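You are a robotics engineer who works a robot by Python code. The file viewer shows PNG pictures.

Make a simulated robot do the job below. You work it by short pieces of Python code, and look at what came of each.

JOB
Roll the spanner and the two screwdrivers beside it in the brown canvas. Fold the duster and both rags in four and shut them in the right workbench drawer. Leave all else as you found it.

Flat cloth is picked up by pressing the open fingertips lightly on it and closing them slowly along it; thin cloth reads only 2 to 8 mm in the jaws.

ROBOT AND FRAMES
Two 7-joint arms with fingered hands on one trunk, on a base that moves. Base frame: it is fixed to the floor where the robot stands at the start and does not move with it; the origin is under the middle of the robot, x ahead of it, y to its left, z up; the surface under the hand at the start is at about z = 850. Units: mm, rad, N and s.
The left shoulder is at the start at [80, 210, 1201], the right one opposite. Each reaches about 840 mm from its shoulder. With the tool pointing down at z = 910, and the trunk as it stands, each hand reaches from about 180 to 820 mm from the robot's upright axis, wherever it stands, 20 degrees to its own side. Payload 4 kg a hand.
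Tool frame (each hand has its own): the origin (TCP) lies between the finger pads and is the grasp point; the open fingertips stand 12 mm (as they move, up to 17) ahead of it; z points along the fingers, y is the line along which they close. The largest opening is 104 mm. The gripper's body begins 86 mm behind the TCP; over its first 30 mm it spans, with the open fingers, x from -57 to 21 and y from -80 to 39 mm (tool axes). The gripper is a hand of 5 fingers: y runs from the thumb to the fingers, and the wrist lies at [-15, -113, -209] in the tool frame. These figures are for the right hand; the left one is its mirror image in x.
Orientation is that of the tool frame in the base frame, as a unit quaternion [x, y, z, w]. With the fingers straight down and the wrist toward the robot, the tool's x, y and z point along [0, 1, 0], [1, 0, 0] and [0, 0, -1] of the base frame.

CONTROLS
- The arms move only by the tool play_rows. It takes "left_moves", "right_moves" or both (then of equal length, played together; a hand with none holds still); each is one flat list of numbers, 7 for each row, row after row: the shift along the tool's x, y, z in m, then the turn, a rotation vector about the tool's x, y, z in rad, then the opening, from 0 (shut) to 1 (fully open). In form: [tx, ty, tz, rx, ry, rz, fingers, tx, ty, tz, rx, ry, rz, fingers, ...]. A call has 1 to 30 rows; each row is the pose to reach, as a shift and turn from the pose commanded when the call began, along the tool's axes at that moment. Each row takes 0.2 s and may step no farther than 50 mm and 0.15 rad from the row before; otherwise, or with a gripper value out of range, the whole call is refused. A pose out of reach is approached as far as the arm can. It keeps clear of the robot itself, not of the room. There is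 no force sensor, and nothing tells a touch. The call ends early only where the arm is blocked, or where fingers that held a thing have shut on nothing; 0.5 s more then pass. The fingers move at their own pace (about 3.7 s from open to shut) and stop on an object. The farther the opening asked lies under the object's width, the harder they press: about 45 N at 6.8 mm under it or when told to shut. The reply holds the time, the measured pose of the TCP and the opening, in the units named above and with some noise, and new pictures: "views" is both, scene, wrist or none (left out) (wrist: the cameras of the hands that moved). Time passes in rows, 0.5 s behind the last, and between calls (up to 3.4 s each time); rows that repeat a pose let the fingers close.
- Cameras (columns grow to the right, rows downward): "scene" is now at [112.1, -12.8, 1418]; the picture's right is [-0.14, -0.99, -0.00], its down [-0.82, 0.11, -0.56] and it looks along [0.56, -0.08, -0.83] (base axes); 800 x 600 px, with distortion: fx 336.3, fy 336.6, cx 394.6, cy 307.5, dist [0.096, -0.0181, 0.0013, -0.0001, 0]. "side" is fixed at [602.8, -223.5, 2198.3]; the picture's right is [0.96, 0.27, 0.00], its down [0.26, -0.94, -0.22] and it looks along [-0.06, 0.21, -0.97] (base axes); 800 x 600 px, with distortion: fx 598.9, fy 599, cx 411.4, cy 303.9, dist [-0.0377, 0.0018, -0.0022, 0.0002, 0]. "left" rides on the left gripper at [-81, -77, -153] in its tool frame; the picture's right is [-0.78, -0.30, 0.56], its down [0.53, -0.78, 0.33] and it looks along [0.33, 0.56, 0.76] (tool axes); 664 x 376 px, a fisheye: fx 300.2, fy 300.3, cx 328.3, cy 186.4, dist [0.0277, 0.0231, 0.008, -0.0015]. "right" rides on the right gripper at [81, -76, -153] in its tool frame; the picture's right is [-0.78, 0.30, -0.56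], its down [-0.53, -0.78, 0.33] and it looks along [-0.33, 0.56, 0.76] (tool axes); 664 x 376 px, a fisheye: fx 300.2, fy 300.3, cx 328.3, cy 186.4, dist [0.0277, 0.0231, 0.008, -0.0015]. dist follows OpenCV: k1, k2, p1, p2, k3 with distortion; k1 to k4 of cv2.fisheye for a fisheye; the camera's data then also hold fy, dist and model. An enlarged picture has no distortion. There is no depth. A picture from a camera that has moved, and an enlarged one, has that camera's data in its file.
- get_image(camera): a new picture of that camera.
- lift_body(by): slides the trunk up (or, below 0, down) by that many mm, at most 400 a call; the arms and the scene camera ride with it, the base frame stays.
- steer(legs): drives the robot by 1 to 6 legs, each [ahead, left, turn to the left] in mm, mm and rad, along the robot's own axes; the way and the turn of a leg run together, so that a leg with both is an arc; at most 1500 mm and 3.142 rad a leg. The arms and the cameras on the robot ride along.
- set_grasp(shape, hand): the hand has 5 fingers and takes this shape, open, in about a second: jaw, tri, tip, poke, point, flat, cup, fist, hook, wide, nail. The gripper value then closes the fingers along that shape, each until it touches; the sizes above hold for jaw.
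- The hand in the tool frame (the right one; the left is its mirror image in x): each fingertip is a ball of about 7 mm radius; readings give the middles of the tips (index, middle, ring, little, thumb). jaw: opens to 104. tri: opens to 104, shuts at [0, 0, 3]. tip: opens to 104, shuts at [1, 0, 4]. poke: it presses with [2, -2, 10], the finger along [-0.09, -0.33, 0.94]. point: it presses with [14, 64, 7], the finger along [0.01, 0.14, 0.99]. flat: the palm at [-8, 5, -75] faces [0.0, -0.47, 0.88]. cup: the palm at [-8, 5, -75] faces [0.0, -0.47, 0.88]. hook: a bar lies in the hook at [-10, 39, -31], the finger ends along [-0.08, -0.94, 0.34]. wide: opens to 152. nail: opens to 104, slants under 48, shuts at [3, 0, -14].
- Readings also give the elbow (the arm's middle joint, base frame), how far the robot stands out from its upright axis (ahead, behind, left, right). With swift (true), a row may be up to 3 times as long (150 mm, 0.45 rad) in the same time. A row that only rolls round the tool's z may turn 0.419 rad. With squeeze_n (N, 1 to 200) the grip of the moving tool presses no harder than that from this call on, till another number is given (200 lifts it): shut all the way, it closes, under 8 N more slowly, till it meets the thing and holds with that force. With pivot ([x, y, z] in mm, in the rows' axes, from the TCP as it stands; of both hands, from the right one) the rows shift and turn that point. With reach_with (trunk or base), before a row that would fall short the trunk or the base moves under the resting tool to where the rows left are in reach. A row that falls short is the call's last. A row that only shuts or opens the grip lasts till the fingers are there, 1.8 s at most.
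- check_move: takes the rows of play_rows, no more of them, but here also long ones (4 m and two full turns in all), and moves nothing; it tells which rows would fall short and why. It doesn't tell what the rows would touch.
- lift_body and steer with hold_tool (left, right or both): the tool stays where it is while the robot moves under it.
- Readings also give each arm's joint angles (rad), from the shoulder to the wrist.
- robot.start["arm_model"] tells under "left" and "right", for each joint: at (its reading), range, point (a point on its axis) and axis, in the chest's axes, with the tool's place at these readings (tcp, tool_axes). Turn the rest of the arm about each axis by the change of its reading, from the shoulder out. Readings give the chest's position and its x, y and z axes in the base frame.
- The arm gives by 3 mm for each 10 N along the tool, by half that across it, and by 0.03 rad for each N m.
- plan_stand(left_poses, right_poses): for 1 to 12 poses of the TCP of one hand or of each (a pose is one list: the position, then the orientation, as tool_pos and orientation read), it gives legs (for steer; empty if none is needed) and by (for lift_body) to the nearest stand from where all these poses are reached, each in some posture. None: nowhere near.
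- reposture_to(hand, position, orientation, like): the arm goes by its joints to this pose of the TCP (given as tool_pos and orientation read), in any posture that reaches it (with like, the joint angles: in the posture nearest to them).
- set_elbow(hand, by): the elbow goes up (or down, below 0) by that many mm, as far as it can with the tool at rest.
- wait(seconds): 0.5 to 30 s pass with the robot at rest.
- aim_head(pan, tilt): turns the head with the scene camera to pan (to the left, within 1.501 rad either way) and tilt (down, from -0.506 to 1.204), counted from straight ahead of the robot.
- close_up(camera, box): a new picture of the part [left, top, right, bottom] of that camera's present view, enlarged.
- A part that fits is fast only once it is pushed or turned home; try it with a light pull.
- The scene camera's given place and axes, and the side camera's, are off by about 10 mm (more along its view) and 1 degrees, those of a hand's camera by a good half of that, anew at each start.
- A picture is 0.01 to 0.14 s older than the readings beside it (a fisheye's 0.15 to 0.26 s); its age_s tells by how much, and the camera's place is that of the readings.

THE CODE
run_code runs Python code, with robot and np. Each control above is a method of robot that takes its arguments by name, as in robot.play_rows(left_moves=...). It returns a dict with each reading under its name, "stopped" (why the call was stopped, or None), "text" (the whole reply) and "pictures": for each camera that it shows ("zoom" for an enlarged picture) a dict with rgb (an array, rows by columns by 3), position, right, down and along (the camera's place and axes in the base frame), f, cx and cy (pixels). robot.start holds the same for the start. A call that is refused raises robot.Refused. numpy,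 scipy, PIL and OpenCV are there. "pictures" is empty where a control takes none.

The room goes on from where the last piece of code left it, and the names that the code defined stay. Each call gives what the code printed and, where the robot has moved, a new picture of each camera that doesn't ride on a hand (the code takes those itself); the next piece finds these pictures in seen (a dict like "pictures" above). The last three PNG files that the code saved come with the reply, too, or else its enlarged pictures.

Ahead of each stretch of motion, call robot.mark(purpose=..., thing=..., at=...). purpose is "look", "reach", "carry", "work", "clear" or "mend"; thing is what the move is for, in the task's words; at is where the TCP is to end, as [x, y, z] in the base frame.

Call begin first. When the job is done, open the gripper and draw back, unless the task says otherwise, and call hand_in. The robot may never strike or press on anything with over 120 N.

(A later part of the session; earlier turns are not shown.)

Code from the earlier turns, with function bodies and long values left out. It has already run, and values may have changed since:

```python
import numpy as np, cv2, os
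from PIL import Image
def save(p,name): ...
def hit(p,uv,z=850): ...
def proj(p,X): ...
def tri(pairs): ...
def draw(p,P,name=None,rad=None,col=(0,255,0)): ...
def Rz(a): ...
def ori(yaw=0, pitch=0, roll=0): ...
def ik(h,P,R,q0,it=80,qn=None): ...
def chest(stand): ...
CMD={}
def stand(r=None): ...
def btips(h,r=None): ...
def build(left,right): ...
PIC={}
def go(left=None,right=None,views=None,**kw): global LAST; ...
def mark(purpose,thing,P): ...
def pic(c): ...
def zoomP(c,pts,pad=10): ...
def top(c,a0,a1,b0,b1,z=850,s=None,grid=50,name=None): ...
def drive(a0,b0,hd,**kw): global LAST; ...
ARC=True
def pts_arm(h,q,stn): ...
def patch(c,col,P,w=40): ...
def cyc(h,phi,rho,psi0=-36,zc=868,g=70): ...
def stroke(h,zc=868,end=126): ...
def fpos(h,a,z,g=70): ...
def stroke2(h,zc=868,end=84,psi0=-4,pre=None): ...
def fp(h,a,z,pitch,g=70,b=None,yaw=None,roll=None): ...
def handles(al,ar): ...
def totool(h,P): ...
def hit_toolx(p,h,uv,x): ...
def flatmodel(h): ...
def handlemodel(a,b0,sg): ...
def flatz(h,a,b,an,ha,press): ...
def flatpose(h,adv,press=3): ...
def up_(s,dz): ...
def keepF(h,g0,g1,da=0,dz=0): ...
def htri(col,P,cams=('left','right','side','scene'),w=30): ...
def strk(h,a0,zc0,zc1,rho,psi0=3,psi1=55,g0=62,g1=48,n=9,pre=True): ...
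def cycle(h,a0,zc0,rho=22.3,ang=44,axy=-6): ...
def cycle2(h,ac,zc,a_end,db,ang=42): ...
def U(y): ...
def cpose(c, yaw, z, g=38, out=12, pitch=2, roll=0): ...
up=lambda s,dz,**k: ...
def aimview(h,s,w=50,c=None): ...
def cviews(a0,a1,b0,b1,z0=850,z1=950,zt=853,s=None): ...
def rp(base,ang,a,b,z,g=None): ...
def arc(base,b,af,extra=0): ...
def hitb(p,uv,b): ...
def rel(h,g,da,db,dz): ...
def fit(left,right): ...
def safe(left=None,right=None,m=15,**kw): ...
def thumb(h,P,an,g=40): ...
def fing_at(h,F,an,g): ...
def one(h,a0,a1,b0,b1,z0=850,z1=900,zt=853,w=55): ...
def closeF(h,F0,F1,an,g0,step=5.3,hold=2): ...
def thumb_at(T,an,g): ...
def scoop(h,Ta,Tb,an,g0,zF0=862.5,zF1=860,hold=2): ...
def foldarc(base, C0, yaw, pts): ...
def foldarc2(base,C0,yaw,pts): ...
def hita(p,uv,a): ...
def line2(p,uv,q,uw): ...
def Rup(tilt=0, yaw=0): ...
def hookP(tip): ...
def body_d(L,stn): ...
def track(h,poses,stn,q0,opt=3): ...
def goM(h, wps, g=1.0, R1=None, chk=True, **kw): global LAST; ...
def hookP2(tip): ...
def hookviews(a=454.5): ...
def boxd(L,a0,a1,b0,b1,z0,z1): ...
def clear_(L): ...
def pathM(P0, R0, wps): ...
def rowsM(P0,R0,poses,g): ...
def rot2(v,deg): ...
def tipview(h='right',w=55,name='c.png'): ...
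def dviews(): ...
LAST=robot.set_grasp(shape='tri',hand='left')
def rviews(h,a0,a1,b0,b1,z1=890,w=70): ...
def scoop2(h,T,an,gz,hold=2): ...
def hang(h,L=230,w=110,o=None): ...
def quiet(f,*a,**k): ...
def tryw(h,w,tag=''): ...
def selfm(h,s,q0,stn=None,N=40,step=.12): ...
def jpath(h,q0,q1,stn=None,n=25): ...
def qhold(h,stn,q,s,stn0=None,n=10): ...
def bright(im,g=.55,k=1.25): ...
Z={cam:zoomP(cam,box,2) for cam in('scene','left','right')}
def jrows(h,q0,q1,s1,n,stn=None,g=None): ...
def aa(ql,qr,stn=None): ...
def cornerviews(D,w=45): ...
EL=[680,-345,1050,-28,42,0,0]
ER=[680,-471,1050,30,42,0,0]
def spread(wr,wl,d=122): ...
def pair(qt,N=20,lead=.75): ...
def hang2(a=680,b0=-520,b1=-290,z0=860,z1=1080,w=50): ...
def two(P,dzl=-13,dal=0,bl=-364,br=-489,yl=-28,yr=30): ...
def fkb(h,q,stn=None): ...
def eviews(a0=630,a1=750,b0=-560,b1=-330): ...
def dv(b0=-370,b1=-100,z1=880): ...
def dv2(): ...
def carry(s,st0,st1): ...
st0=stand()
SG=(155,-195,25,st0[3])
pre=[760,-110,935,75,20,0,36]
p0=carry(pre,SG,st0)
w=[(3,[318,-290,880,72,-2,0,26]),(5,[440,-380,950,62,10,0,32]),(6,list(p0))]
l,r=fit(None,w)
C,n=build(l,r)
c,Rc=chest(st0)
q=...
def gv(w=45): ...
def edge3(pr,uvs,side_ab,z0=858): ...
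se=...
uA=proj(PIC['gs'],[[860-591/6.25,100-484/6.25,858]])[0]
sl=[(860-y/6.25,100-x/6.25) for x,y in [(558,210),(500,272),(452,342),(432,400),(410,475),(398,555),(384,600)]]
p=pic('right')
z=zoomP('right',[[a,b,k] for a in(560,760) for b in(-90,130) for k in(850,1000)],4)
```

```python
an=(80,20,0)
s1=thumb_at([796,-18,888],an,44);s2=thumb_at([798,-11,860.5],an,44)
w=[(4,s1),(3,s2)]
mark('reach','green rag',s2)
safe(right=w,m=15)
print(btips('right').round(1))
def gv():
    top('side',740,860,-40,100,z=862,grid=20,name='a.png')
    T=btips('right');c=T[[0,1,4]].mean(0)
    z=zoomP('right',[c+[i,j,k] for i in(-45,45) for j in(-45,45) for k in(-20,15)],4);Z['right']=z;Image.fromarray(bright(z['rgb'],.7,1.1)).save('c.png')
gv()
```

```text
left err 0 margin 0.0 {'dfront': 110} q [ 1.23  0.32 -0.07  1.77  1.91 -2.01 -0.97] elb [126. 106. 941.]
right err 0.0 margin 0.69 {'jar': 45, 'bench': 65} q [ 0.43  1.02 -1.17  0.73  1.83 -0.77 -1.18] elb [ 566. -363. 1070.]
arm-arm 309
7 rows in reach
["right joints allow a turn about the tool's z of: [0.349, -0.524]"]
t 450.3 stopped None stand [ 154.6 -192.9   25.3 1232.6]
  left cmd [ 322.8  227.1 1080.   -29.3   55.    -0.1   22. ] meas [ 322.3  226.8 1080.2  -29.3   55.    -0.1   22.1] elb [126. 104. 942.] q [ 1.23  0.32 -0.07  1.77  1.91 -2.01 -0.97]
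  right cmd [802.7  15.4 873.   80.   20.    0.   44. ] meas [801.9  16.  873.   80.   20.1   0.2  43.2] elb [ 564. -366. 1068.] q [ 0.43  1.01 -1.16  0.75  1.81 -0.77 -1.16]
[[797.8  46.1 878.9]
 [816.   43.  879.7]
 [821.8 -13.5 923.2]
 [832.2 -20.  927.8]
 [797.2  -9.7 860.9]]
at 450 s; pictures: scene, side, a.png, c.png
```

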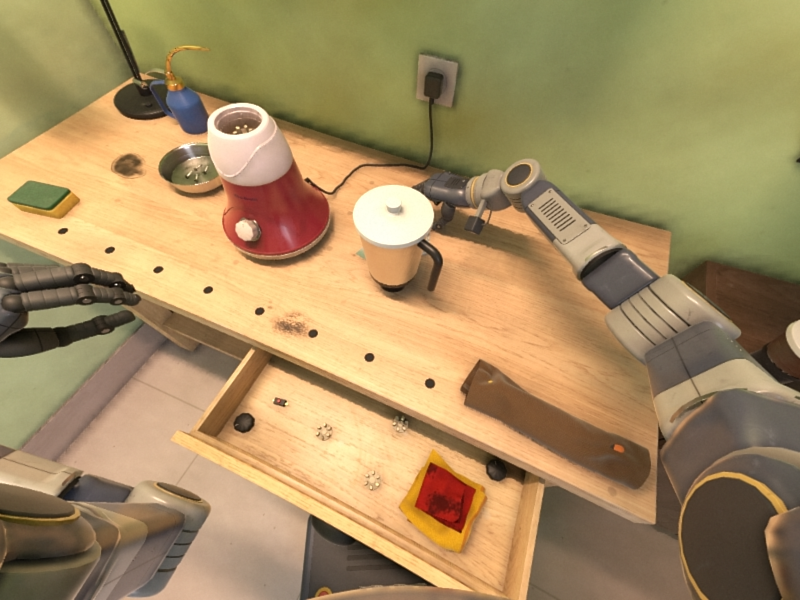

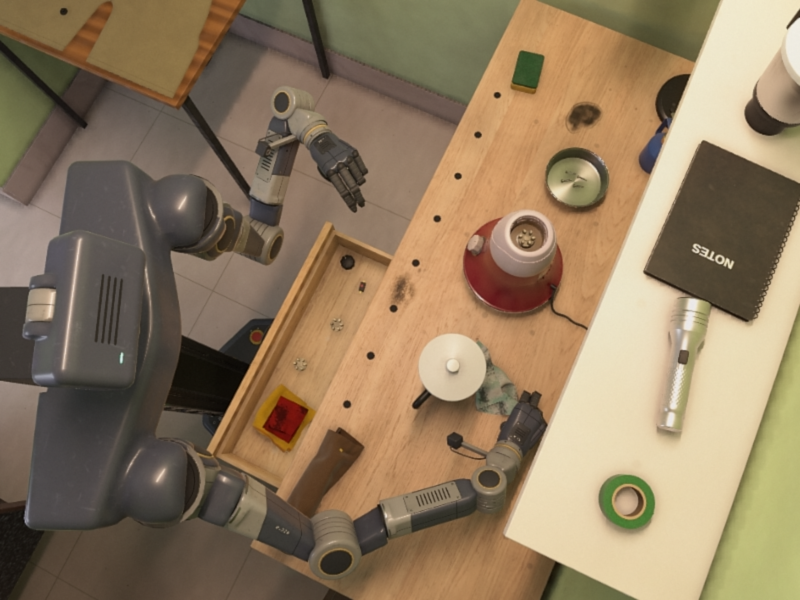

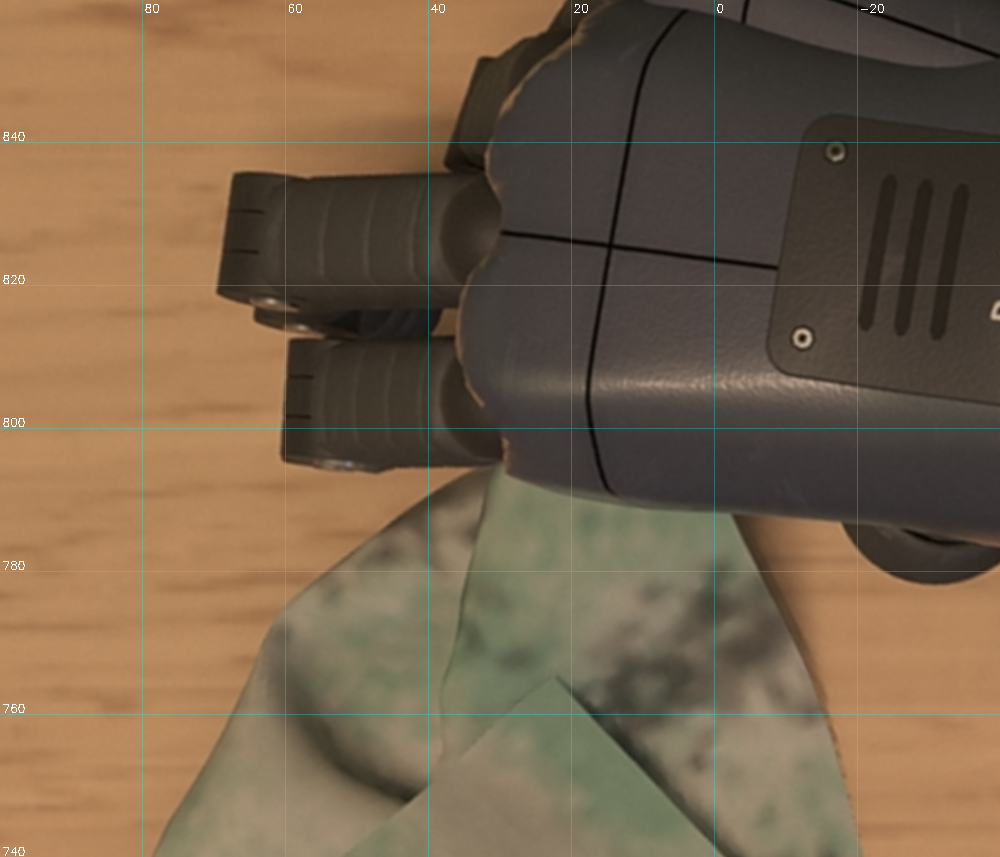

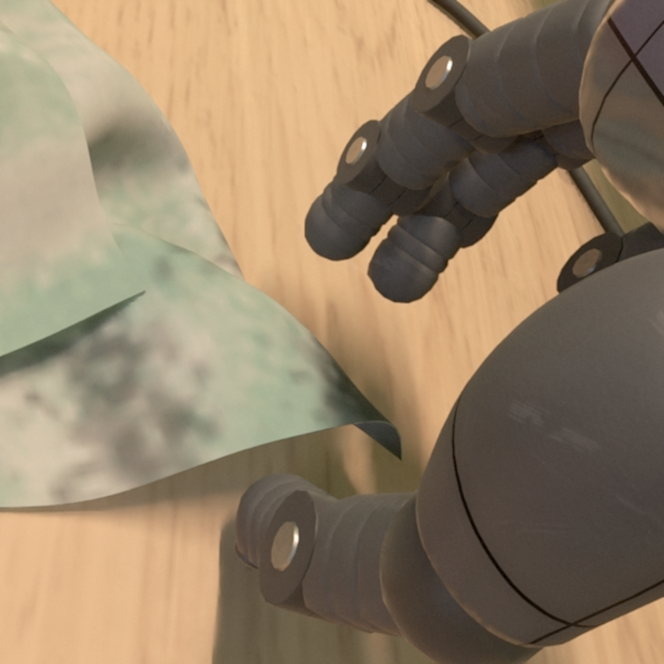

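```python
uC=proj(PIC['gs'],[[826.4,10.7,858]])[0];print('C',tri([(Z['right'],(401,458)),(PIC['gs'],uC)]))
print('A',tri([(Z['right'],(145,291)),(PIC['gs'],uA)]))
E=edge3(Z['right'],[(355,423),(320,430),(280,439),(240,450),(190,469),(120,492)],se)
z=dict(Z['right']);z['rgb']=bright(z['rgb'],.7,1.1)
im=draw(z,btips('right')[[0,1,4]],rad=7.5);z['rgb']=im;draw(z,[[802,17,860],[803,19,861]],'c.png',rad=7.5,col=(255,0,0))
```

```text
C (array([826.1,  10.4, 860.6]), [0.1, 0.1])
A (array([764.9,  22.2, 862.5]), [0.1, 0.1])
(355, 423) [806.7   6.7 869.2] 0.2
(320, 430) [799.5   3.4 867.8] 0.1
(280, 439) [791.9  -0.3 866. ] 0.1
(240, 450) [785.3  -3.5 863.5] 0.1
(190, 469) [778.9  -6.6 858.2] 0.1
(120, 492) [769.7 -10.9 852.2] 0.0
at 450 s; pictures: c.png
```

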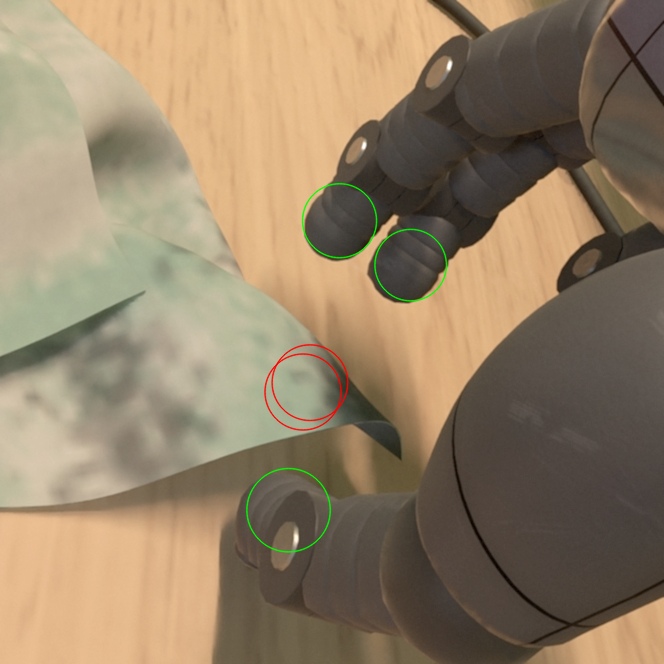

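```python
rows=[thumb_at([a,b,z],an,g) for a,b,z,g in [(799,-6,858.8,38.7),(800,-.5,858.5,33.4),(801,5,858.5,28.1),(801.7,10.5,858.5,22.8),(802,15,859,17.5),(802,15.5,859,17.5)]]
mark('reach','green rag',rows[-1])
safe(right=np.array(rows),m=15)
print(btips('right').round(1));gv()
```

```text
left err 0 margin -0.0 {'dfront': 110} q [ 1.23  0.32 -0.07  1.77  1.91 -2.01 -0.97] elb [126. 106. 941.]
right err 0.0 margin 0.62 {'jar': 36, 'bench': 59} q [ 0.36  1.02 -1.13  0.65  1.84 -0.76 -1.21] elb [ 567. -346. 1070.]
arm-arm 310
6 rows in reach
["right joints allow a turn about the tool's z of: [0.349, -0.349]"]
t 452.0 stopped None stand [ 154.8 -192.9   25.3 1232.6]
  left cmd [ 322.8  227.1 1080.   -29.3   55.    -0.1   22. ] meas [ 322.6  227.  1080.1  -29.1   54.9   -0.3   22.1] elb [126. 104. 942.] q [ 1.23  0.32 -0.07  1.77  1.91 -2.01 -0.97]
  right cmd [804.5  29.7 867.   80.   20.    0.   17.5] meas [804.3  29.6 867.2  80.   20.1   0.2  19.2] elb [ 566. -351. 1069.] q [ 0.37  1.02 -1.13  0.67  1.82 -0.76 -1.2 ]
[[798.7  44.9 869. ]
 [815.9  41.2 870.6]
 [824.4  -1.9 919.2]
 [835.2  -5.8 924.2]
 [802.2  22.3 863.5]]
at 452 s; pictures: scene, side, a.png, c.png
```

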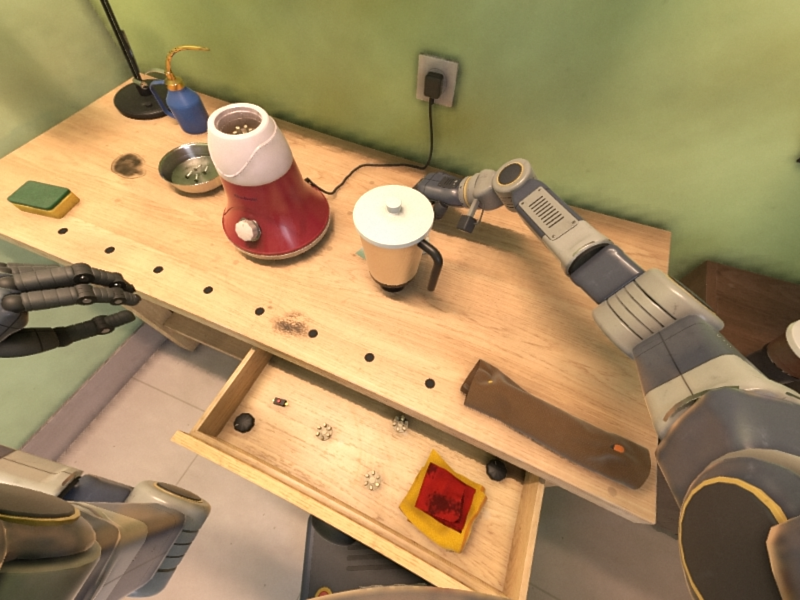

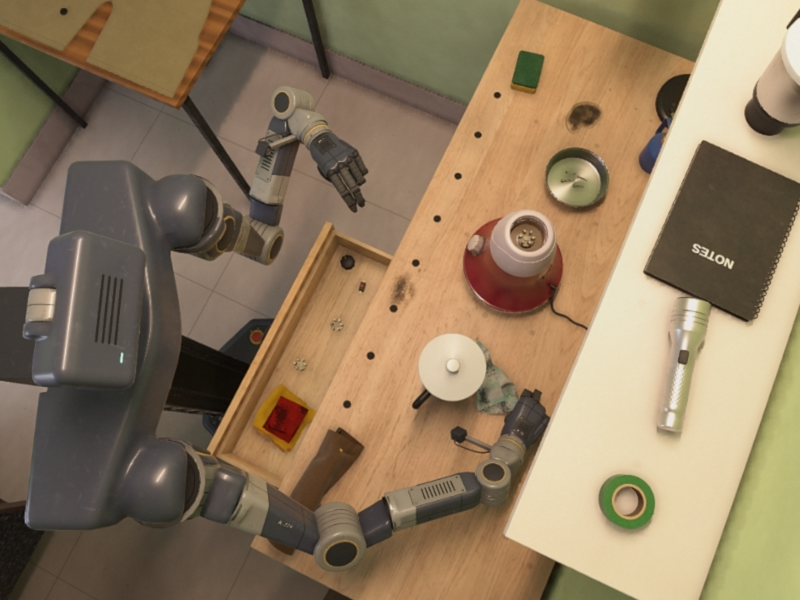

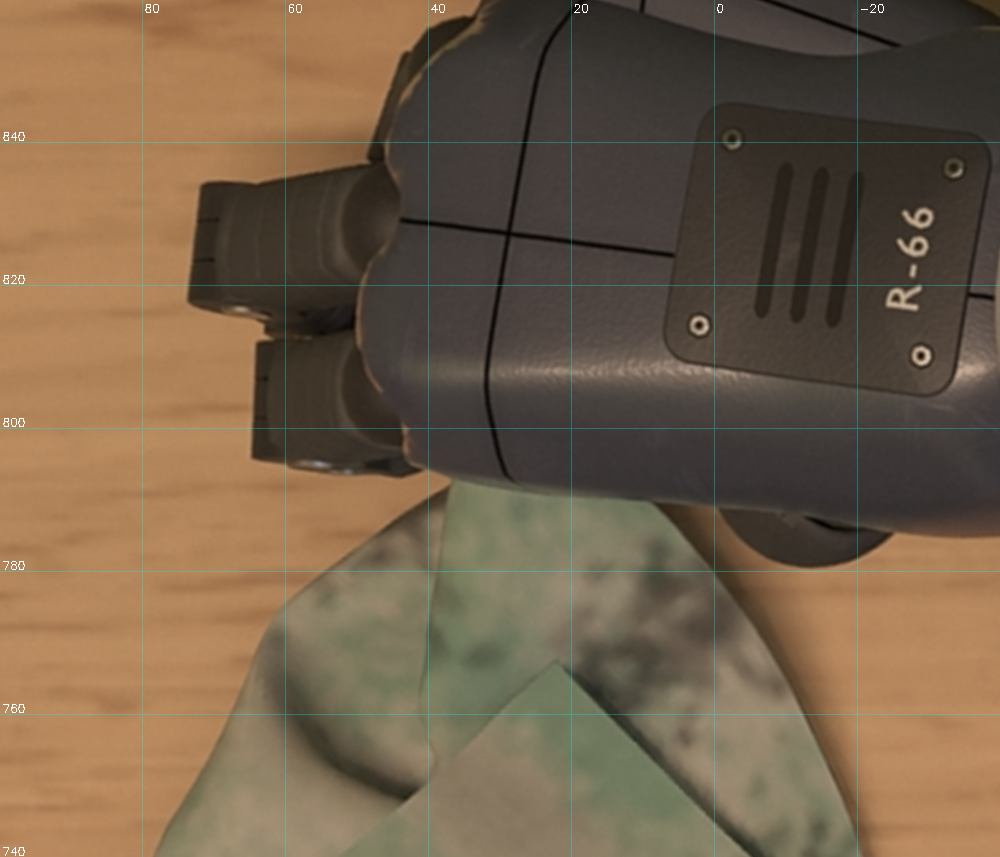

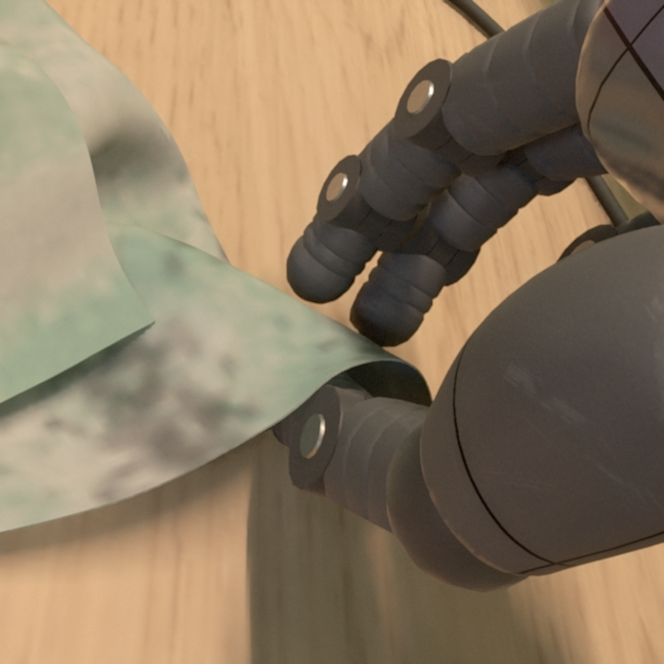

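```python
print(LAST['right_fingertips'],LAST['right_grip_width'])
z=dict(Z['right']);z['rgb']=bright(z['rgb'],.6,1.15)
im=draw(z,btips('right')[[0,1,4]],rad=7.5);z['rgb']=im;draw(z,[[802,15.5,859]],'c.png',rad=7.5,col=(255,0,0))
z=zoomP('scene',[[a,b,k] for a in(770,830) for b in(-60,20) for k in(845,900)],2);Image.fromarray(bright(z['rgb'],.7,1.1)).save('b.png')
z=zoomP('left',[[a,b,k] for a in(740,860) for b in(-60,80) for k in(845,900)],2);Image.fromarray(bright(z['rgb'],.7,1.1)).save('a.png')
```

```text
[[8.1, 13.9, 3.2], [-9.4, 13.8, 1.4], [-25.1, -8.0, -58.4], [-36.4, -8.2, -63.8], [0.8, -8.4, 0.9]] 19.2
at 452 s; pictures: c.png, b.png, a.png
```

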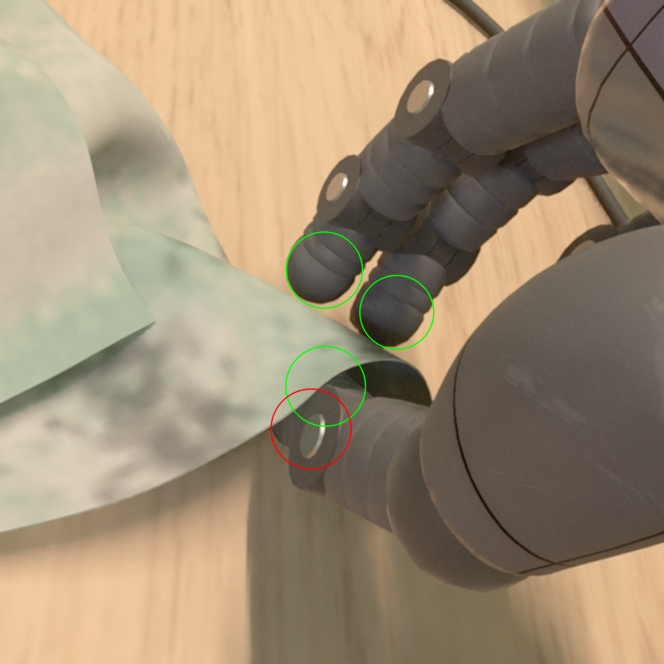

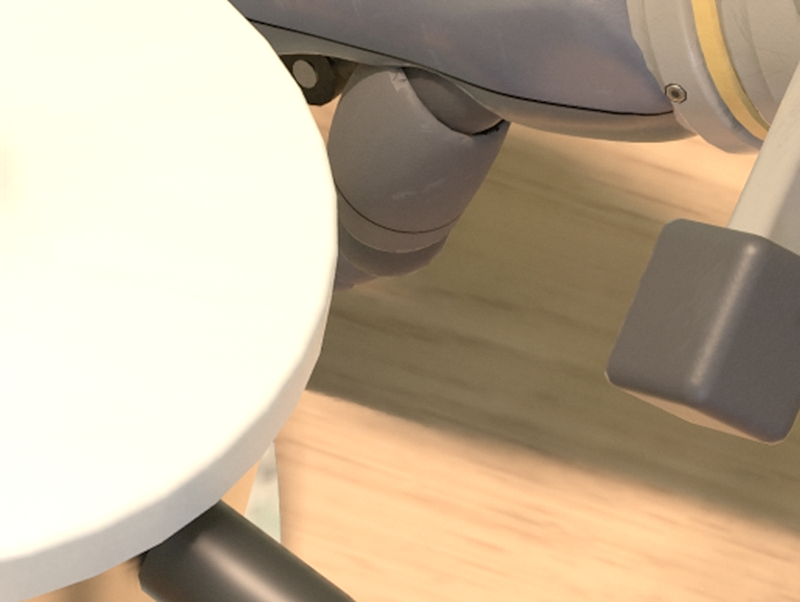

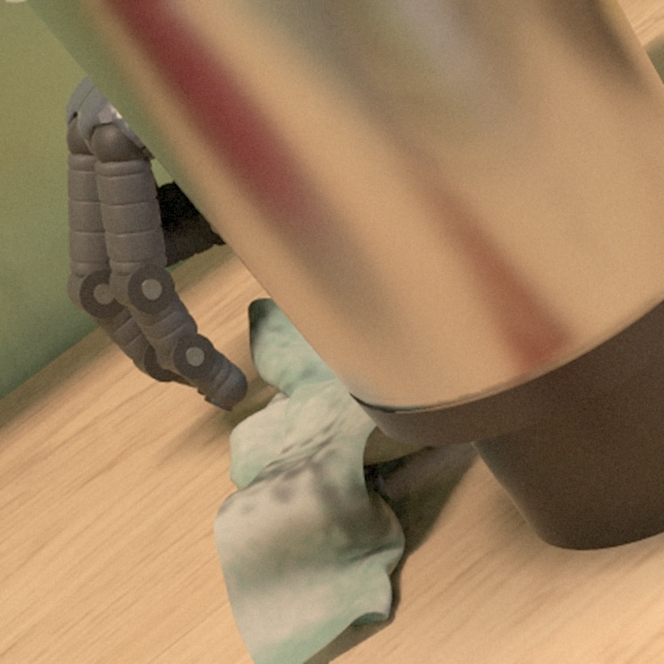

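```python
c=CMD['right'].copy()
rows=[list(c[:3]+[0,db,dz])+list(an)+[g] for db,dz,g in [(0,.7,12),(0,1.2,6.5),(0,1.5,0),(0,1.5,0),(0,1.5,0)]]
go(right=np.array(rows),squeeze_n=8)
print(LAST['right_fingertips']);print(btips('right').round(1));gv()
z=zoomP('left',[[a,b,k] for a in(740,860) for b in(-60,80) for k in(845,900)],2);Image.fromarray(bright(z['rgb'],.7,1.1)).save('b.png')
```

```text
["right joints allow a turn about the tool's z of: [0.349, -0.349]"]
t 455.0 stopped None stand [ 154.7 -192.9   25.3 1232.6]
  left cmd [ 322.8  227.1 1080.   -29.3   55.    -0.1   22. ] meas [ 322.4  226.9 1080.2  -29.3   55.    -0.1   22.1] elb [126. 104. 942.] q [ 1.23  0.32 -0.07  1.77  1.91 -2.01 -0.97]
  right cmd [804.5  29.7 868.5  80.   20.    0.    0. ] meas [804.2  30.  868.5  79.9  20.    0.1   0. ] elb [ 566. -351. 1069.] q [ 0.37  1.02 -1.13  0.68  1.82 -0.76 -1.19]
[[9.7, 2.1, 3.7], [-7.5, 3.4, 4.7], [-24.9, -7.4, -64.1], [-36.6, -6.5, -68.9], [-0.4, -7.2, 4.3]]
[[795.2  34.9 865.7]
 [812.4  33.4 865.2]
 [823.8  -2.8 926.2]
 [835.2  -5.6 931. ]
 [803.7  24.7 862. ]]
at 455 s; pictures: scene, side, a.png, c.png, b.png
```

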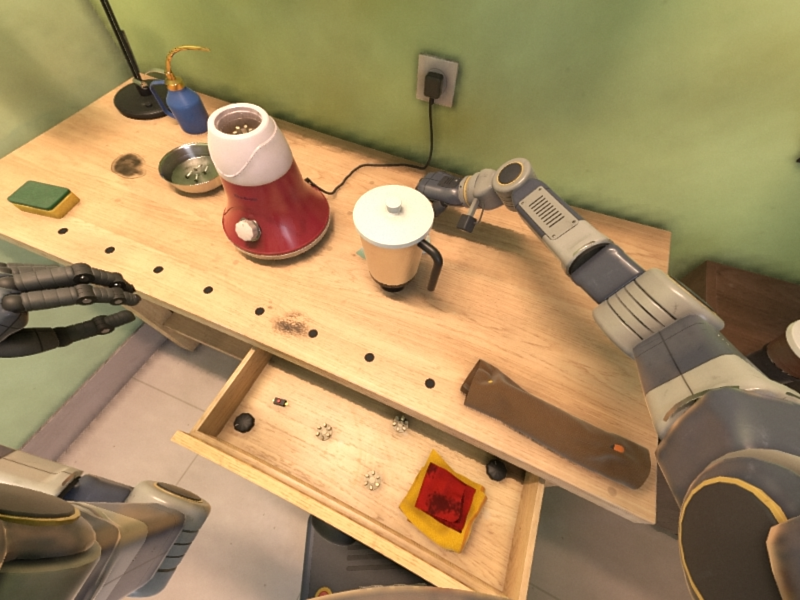

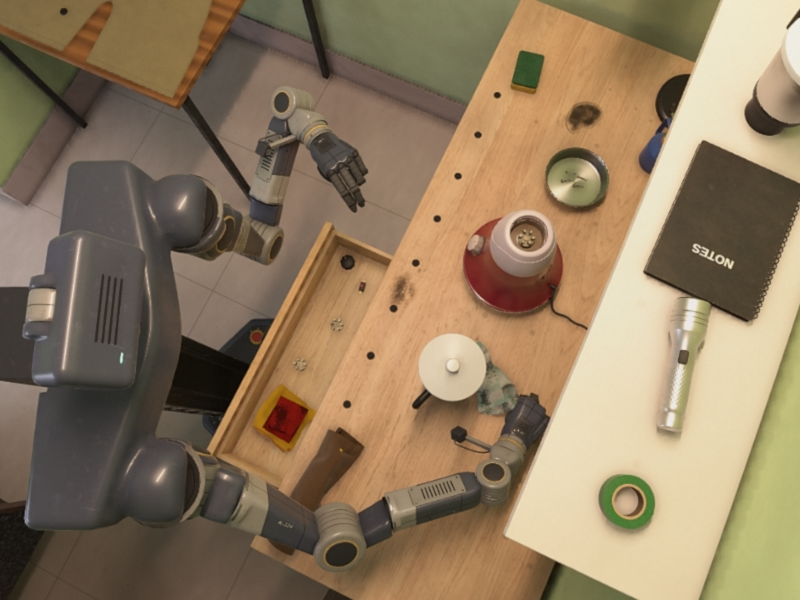

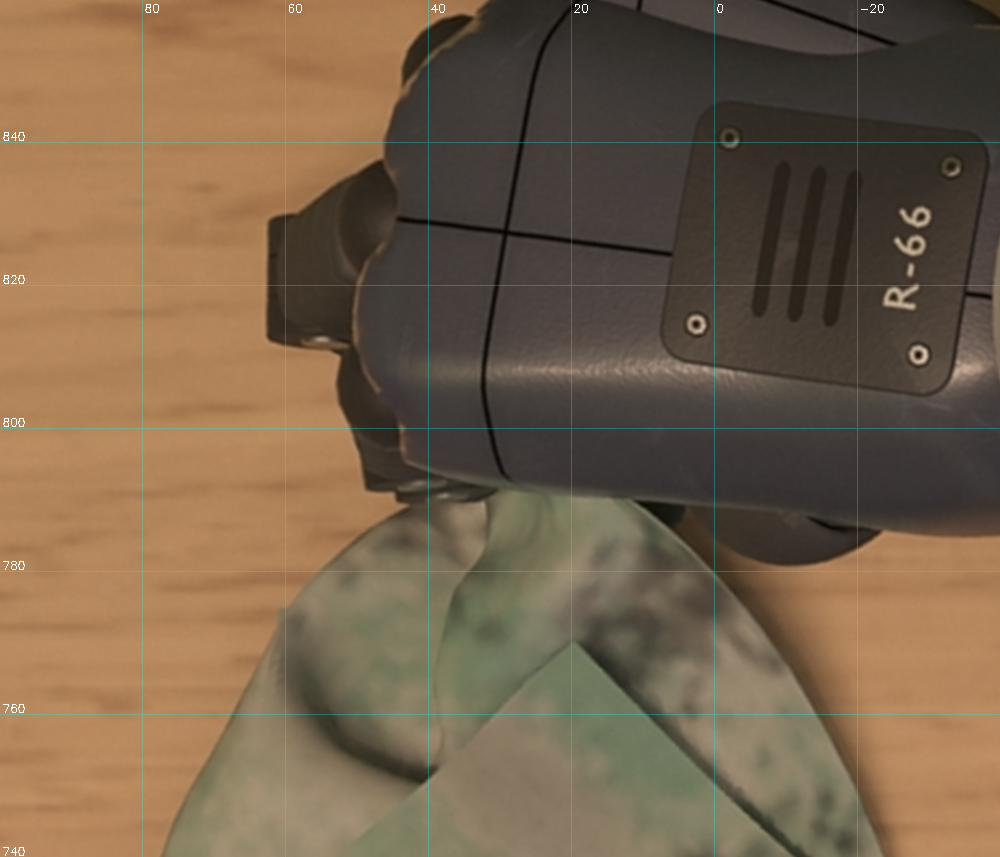

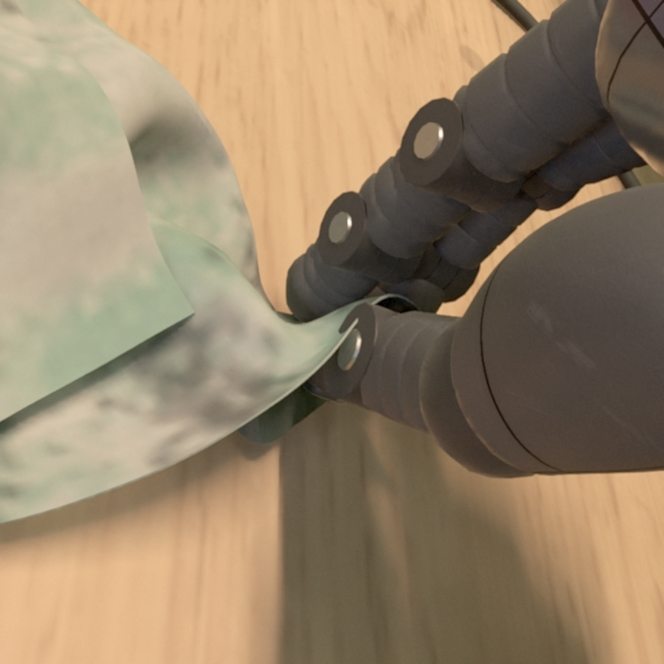

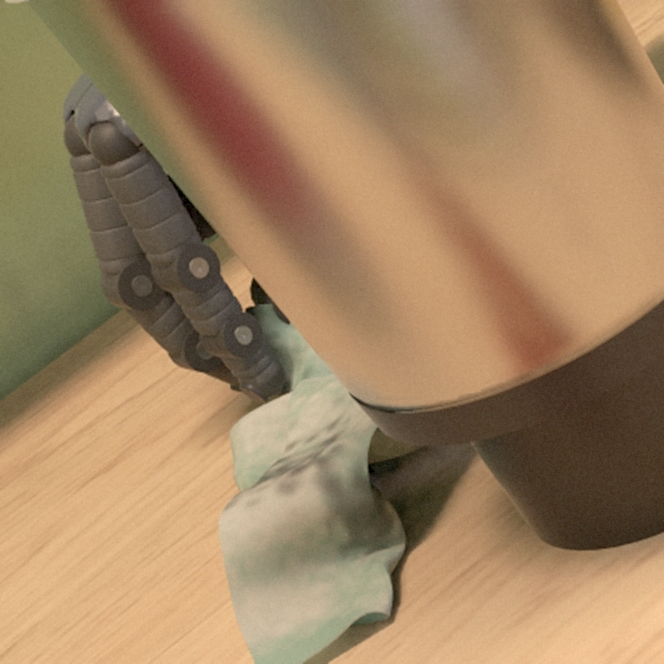

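```python
print('EL',EL,'ER',ER)
S2=(105,-430,0,1233)
print(fkb('left',[1.44,0.23,-2.27,1.82,1.64,1.28,-0.22],S2),fkb('left',[0.83,0.78,-1.36,1.84,0.34,-0.59,0.46],S2))
w=[(3,[806,22,905,80,20,0,0]),(3,[806,-8,965,78,22,0,0])]
mark('carry','green rag',w[-1][1])
safe(right=w,m=15)
def gv2(L=150,w=80):
    c=btips('right')[[0,1,4]].mean(0)
    z=zoomP('right',[c+[i,j,k] for i in(-w,w) for j in(-w,w) for k in(-L,20)],4);Z['right']=z;Image.fromarray(bright(z['rgb'],.7,1.1)).save('c.png')
    z=zoomP('left',[c+[i,j,k] for i in(-w,w) for j in(-w,w) for k in(-L,20)],2);Z['left']=z;Image.fromarray(bright(z['rgb'],.7,1.1)).save('b.png')
    z=zoomP('side',[c+[i,j,k] for i in(-w-40,w) for j in(-w,w+40) for k in(-L,20)],2);Z['side']=z;save(z,'a.png')
gv2(120)
```

```text
EL [680, -345, 1050, -28, 42, 0, 0] ER [680, -471, 1050, 30, 42, 0, 0]
(array([ 491.,  129., 1033.,   78.,   12.,  -91.]), array([ 74., 293., 944.])) (array([ 577.,   45., 1050.,  -30.,   42.,   -0.]), array([ 204.,  378., 1017.]))
left err 0 margin -0.0 {'dfront': 110} q [ 1.23  0.32 -0.07  1.77  1.91 -2.01 -0.97] elb [126. 106. 941.]
right err 0.0 margin 0.65 {'jar': 36, 'bench': 70} q [ 0.59  1.12 -1.2   1.    1.74 -0.82 -0.91] elb [ 575. -407. 1095.]
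arm-arm 310
6 rows in reach
["right joints allow a turn about the tool's z of: [0.349, -0.873]"]
t 456.7 stopped None stand [ 154.7 -193.1   25.3 1232.6]
  left cmd [ 322.8  227.1 1080.   -29.3   55.    -0.1   22. ] meas [ 322.6  226.8 1080.3  -29.3   54.8   -0.2   22.1] elb [126. 105. 942.] q [ 1.23  0.32 -0.07  1.77  1.91 -2.01 -0.97]
  right cmd [806.  -8. 965.  78.  22.   0.   0.] meas [805.9  -8.5 965.2  77.9  22.    0.3   0. ] elb [ 577. -412. 1099.] q [ 0.6   1.13 -1.23  1.01  1.76 -0.8  -0.9 ]
at 457 s; pictures: scene, side, c.png, b.png, a.png
```

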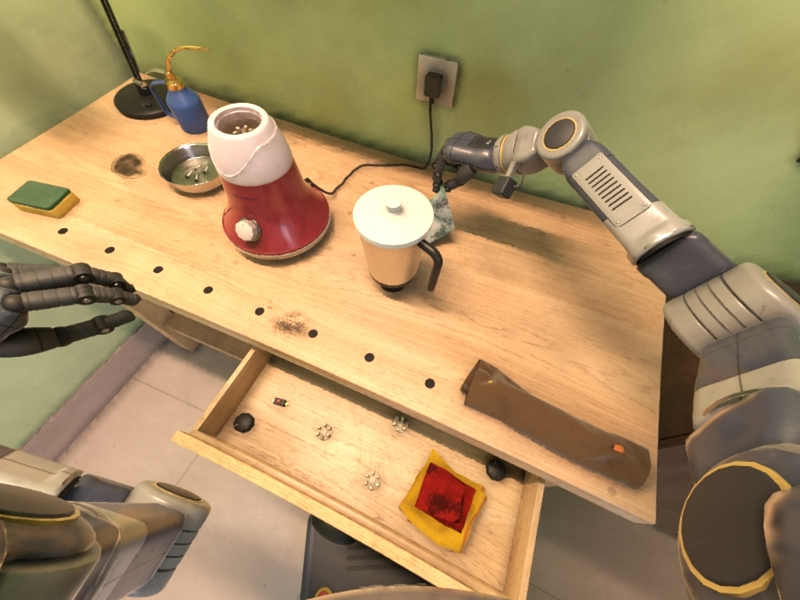

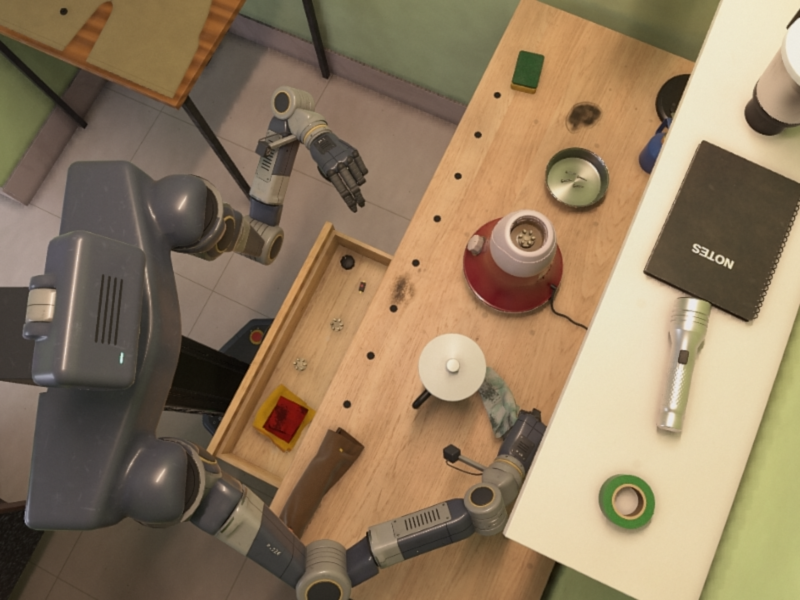

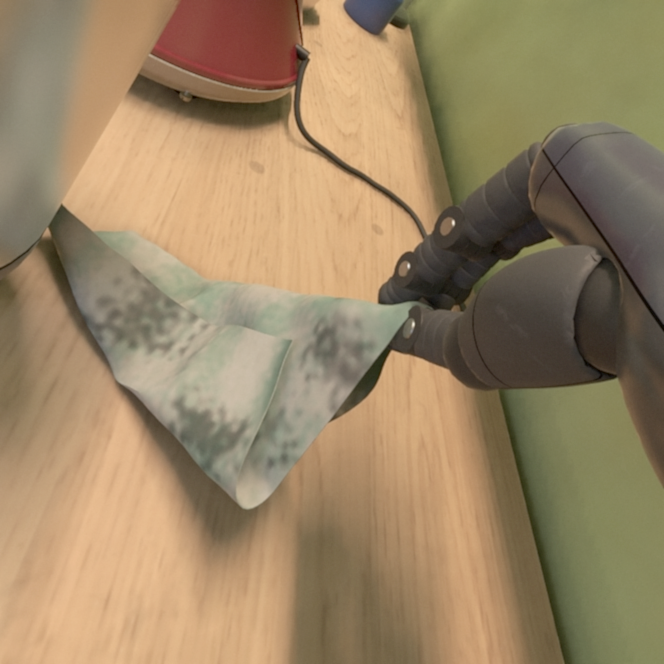

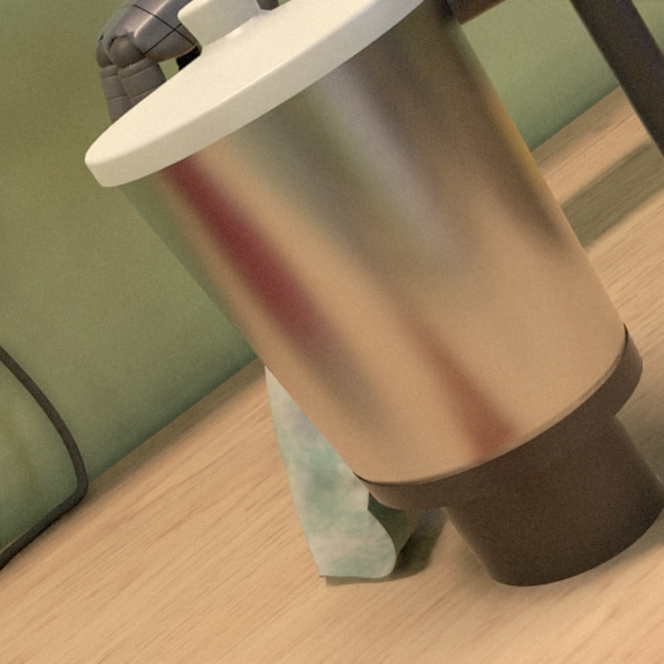

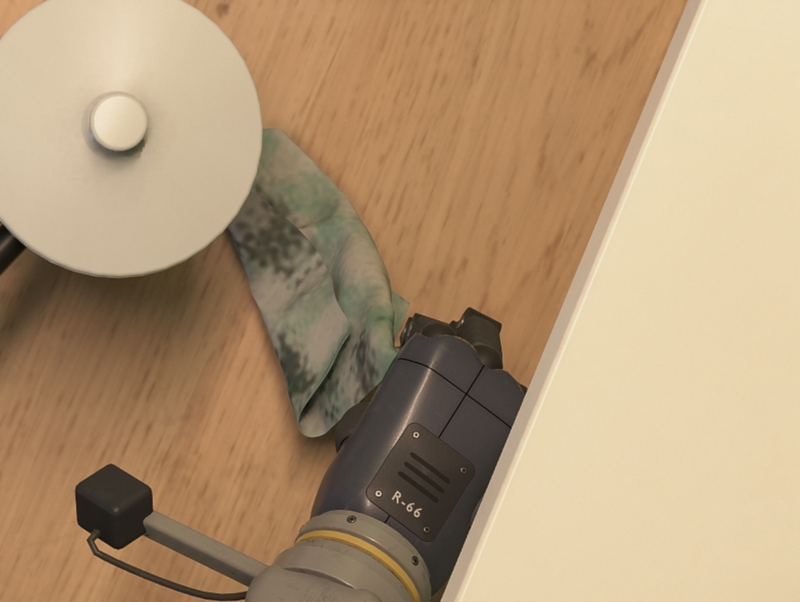

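```python
H=[640,-335,1150,48,44,0,0]
w=[(3,[800,-60,1055,72,30,0,0]),(4,[745,-185,1130,62,40,0,0]),(5,H)]
tryw('right',w)
st0=stand();l,r=fit(None,w);C,n=build(l,r);q=np.array(LAST['right_joint angles']);c,Rc=chest(st0)
for s in C['right']: q,e=ik('right',Rc.T@(s[:3]-c),Rc.T@ori(*s[3:6]),q)
for t in np.linspace(0,1,6):
    stn=tuple(np.array(st0)*(1-t)+np.array(S2)*t)
    mm,bd,Q=track('right',[(H[:3],ori(*H[3:6]))],stn,q,opt=3);q=Q[-1]
    Ll=pts_arm('left',np.array(LAST['left_joint angles']),stn);Lr=pts_arm('right',q,stn)
    print(np.round(stn),round(mm,2),int(bd),q.round(2),{k:int(v) for k,v in clear_(Lr).items() if v<120},{k:int(v) for k,v in clear_(Ll).items() if v<120},int((np.linalg.norm(Ll[:,None,:3]-Lr[None,:,:3],axis=2)-Ll[:,None,3]-Lr[None,:,3]).min()))
```

```text
True 78 right err 0.0 margin 0.05 {'jar': 87, 'bench': 87, 'roll': 78} q [ 1.82  0.57 -0.75  2.16  1.67 -1.37 -0.55] elb [ 330. -499.  973.] 
[ 155. -193.   25. 1233.] 0.15 151 [ 1.72  0.53 -0.63  2.16  1.63 -1.44 -0.54] {'bench': 74, 'roll': 60} {'dfront': 110} 309
[ 145. -240.   20. 1233.] 0.36 155 [ 1.42  0.51 -0.68  2.21  1.39 -1.3  -0.43] {'bench': 80, 'roll': 76} {'dfront': 104} 309
[ 135. -288.   15. 1233.] 0.38 164 [ 1.15  0.57 -0.81  2.19  1.16 -1.13 -0.27] {'bench': 116, 'roll': 118} {'dfront': 99} 309
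[ 125. -335.   10. 1233.] 0.46 175 [ 0.87  0.67 -0.89  2.11  0.93 -0.99 -0.09] {} {'dfront': 96} 309
[ 115. -383.    5. 1233.] 0.59 183 [ 0.58  0.78 -0.93  1.98  0.75 -0.89  0.08] {} {'dfront': 94} 301
[ 105. -430.    0. 1233.] 0.76 186 [ 0.31  0.88 -0.93  1.8   0.62 -0.81  0.21] {} {'dfront': 94} 249
at 457 s; pictures: scene, side
```

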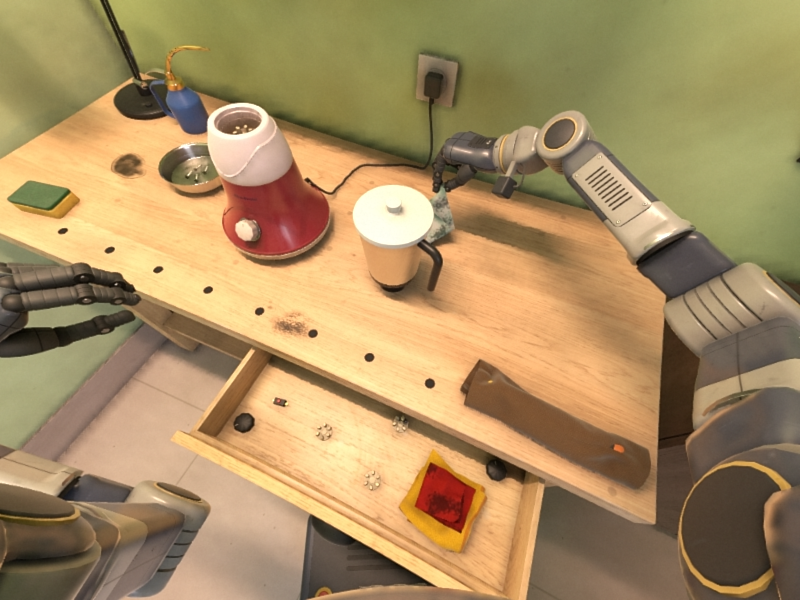

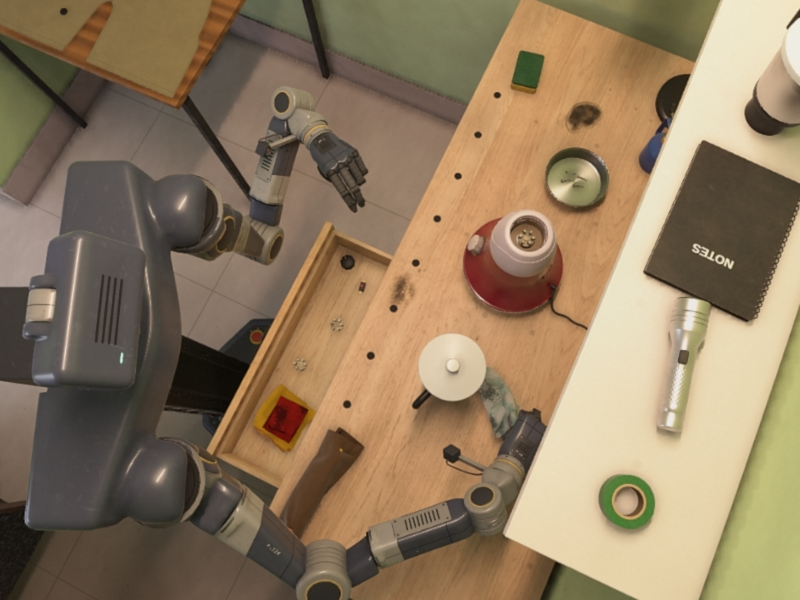

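```python
H=[670,-280,1150,50,44,0,0]
w=[(3,[800,-60,1055,72,30,0,0]),(4,[752,-170,1130,62,40,0,0]),(4,H)]
mark('carry','green rag',H)
safe(right=w,m=15)
drive(*S2[:3],hold_tool='right')
hang('right',L=250,w=90)
```

```text
left err 0 margin 0.0 {'dfront': 110} q [ 1.23  0.32 -0.07  1.77  1.91 -2.01 -0.97] elb [127. 106. 941.]
right err 0.0 margin 0.06 {'jar': 87, 'roll': 115} q [ 1.8   0.76 -1.06  2.15  1.6  -1.03 -0.46] elb [ 340. -548. 1010.]
arm-arm 309
11 rows in reach
["right joints allow a turn about the tool's z of: [2.443, -3.316]"]
t 459.5 stopped None stand [ 153.5 -194.1   25.3 1233. ]
  left cmd [ 322.8  227.1 1080.   -29.3   55.    -0.1   22. ] meas [ 322.9  226.5 1080.4  -29.3   54.9   -0.    22.1] elb [126. 105. 942.] q [ 1.23  0.32 -0.07  1.77  1.91 -2.   -0.97]
  right cmd [ 670. -280. 1150.   50.   44.    0.    0.] meas [ 670.  -280.8 1150.1   49.9   44.2   -0.     0. ] elb [ 335. -558. 1016.] q [ 1.83  0.79 -1.1   2.16  1.62 -0.99 -0.45]
t 464.9 stopped None stand [ 105.5 -428.7    0.2 1232.4]
  left cmd [ 434.6 -118.4 1080.   -54.2   54.9   -0.2   22. ] meas [ 434.6 -118.4 1080.   -54.2   54.9   -0.2   22.1] elb [ 205. -148.  941.] q [ 1.23  0.32 -0.07  1.77  1.91 -2.01 -0.97]
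  right cmd [ 668.2 -275.1 1149.6   50.2   44.1    0.4    0. ] meas [ 668.2 -275.1 1149.6   50.2   44.1    0.4    0. ] elb [ 435. -708. 1081.] q [ 0.21  1.08 -1.06  1.59  0.61 -0.65  0.38]
, 1081.0]
trunk travel left (down, up): [-607.0, 233.0]
robot x, y, heading: [36.8, -443.0, -0.152]
stands out: [600.0, 270.0, 570.0, 350.0]
chest position: [38.0, -439.8, 1232.4]
chest axes: [[0.989, -0.1481, -0.0021], [0.1481, 0.989, -0.0011], [0.0023, 0.0008, 1.0]]
head pan, tilt: [-0.002, 1.051]
at 466 s; pictures: scene, side, a.png, b.png, c.png
```

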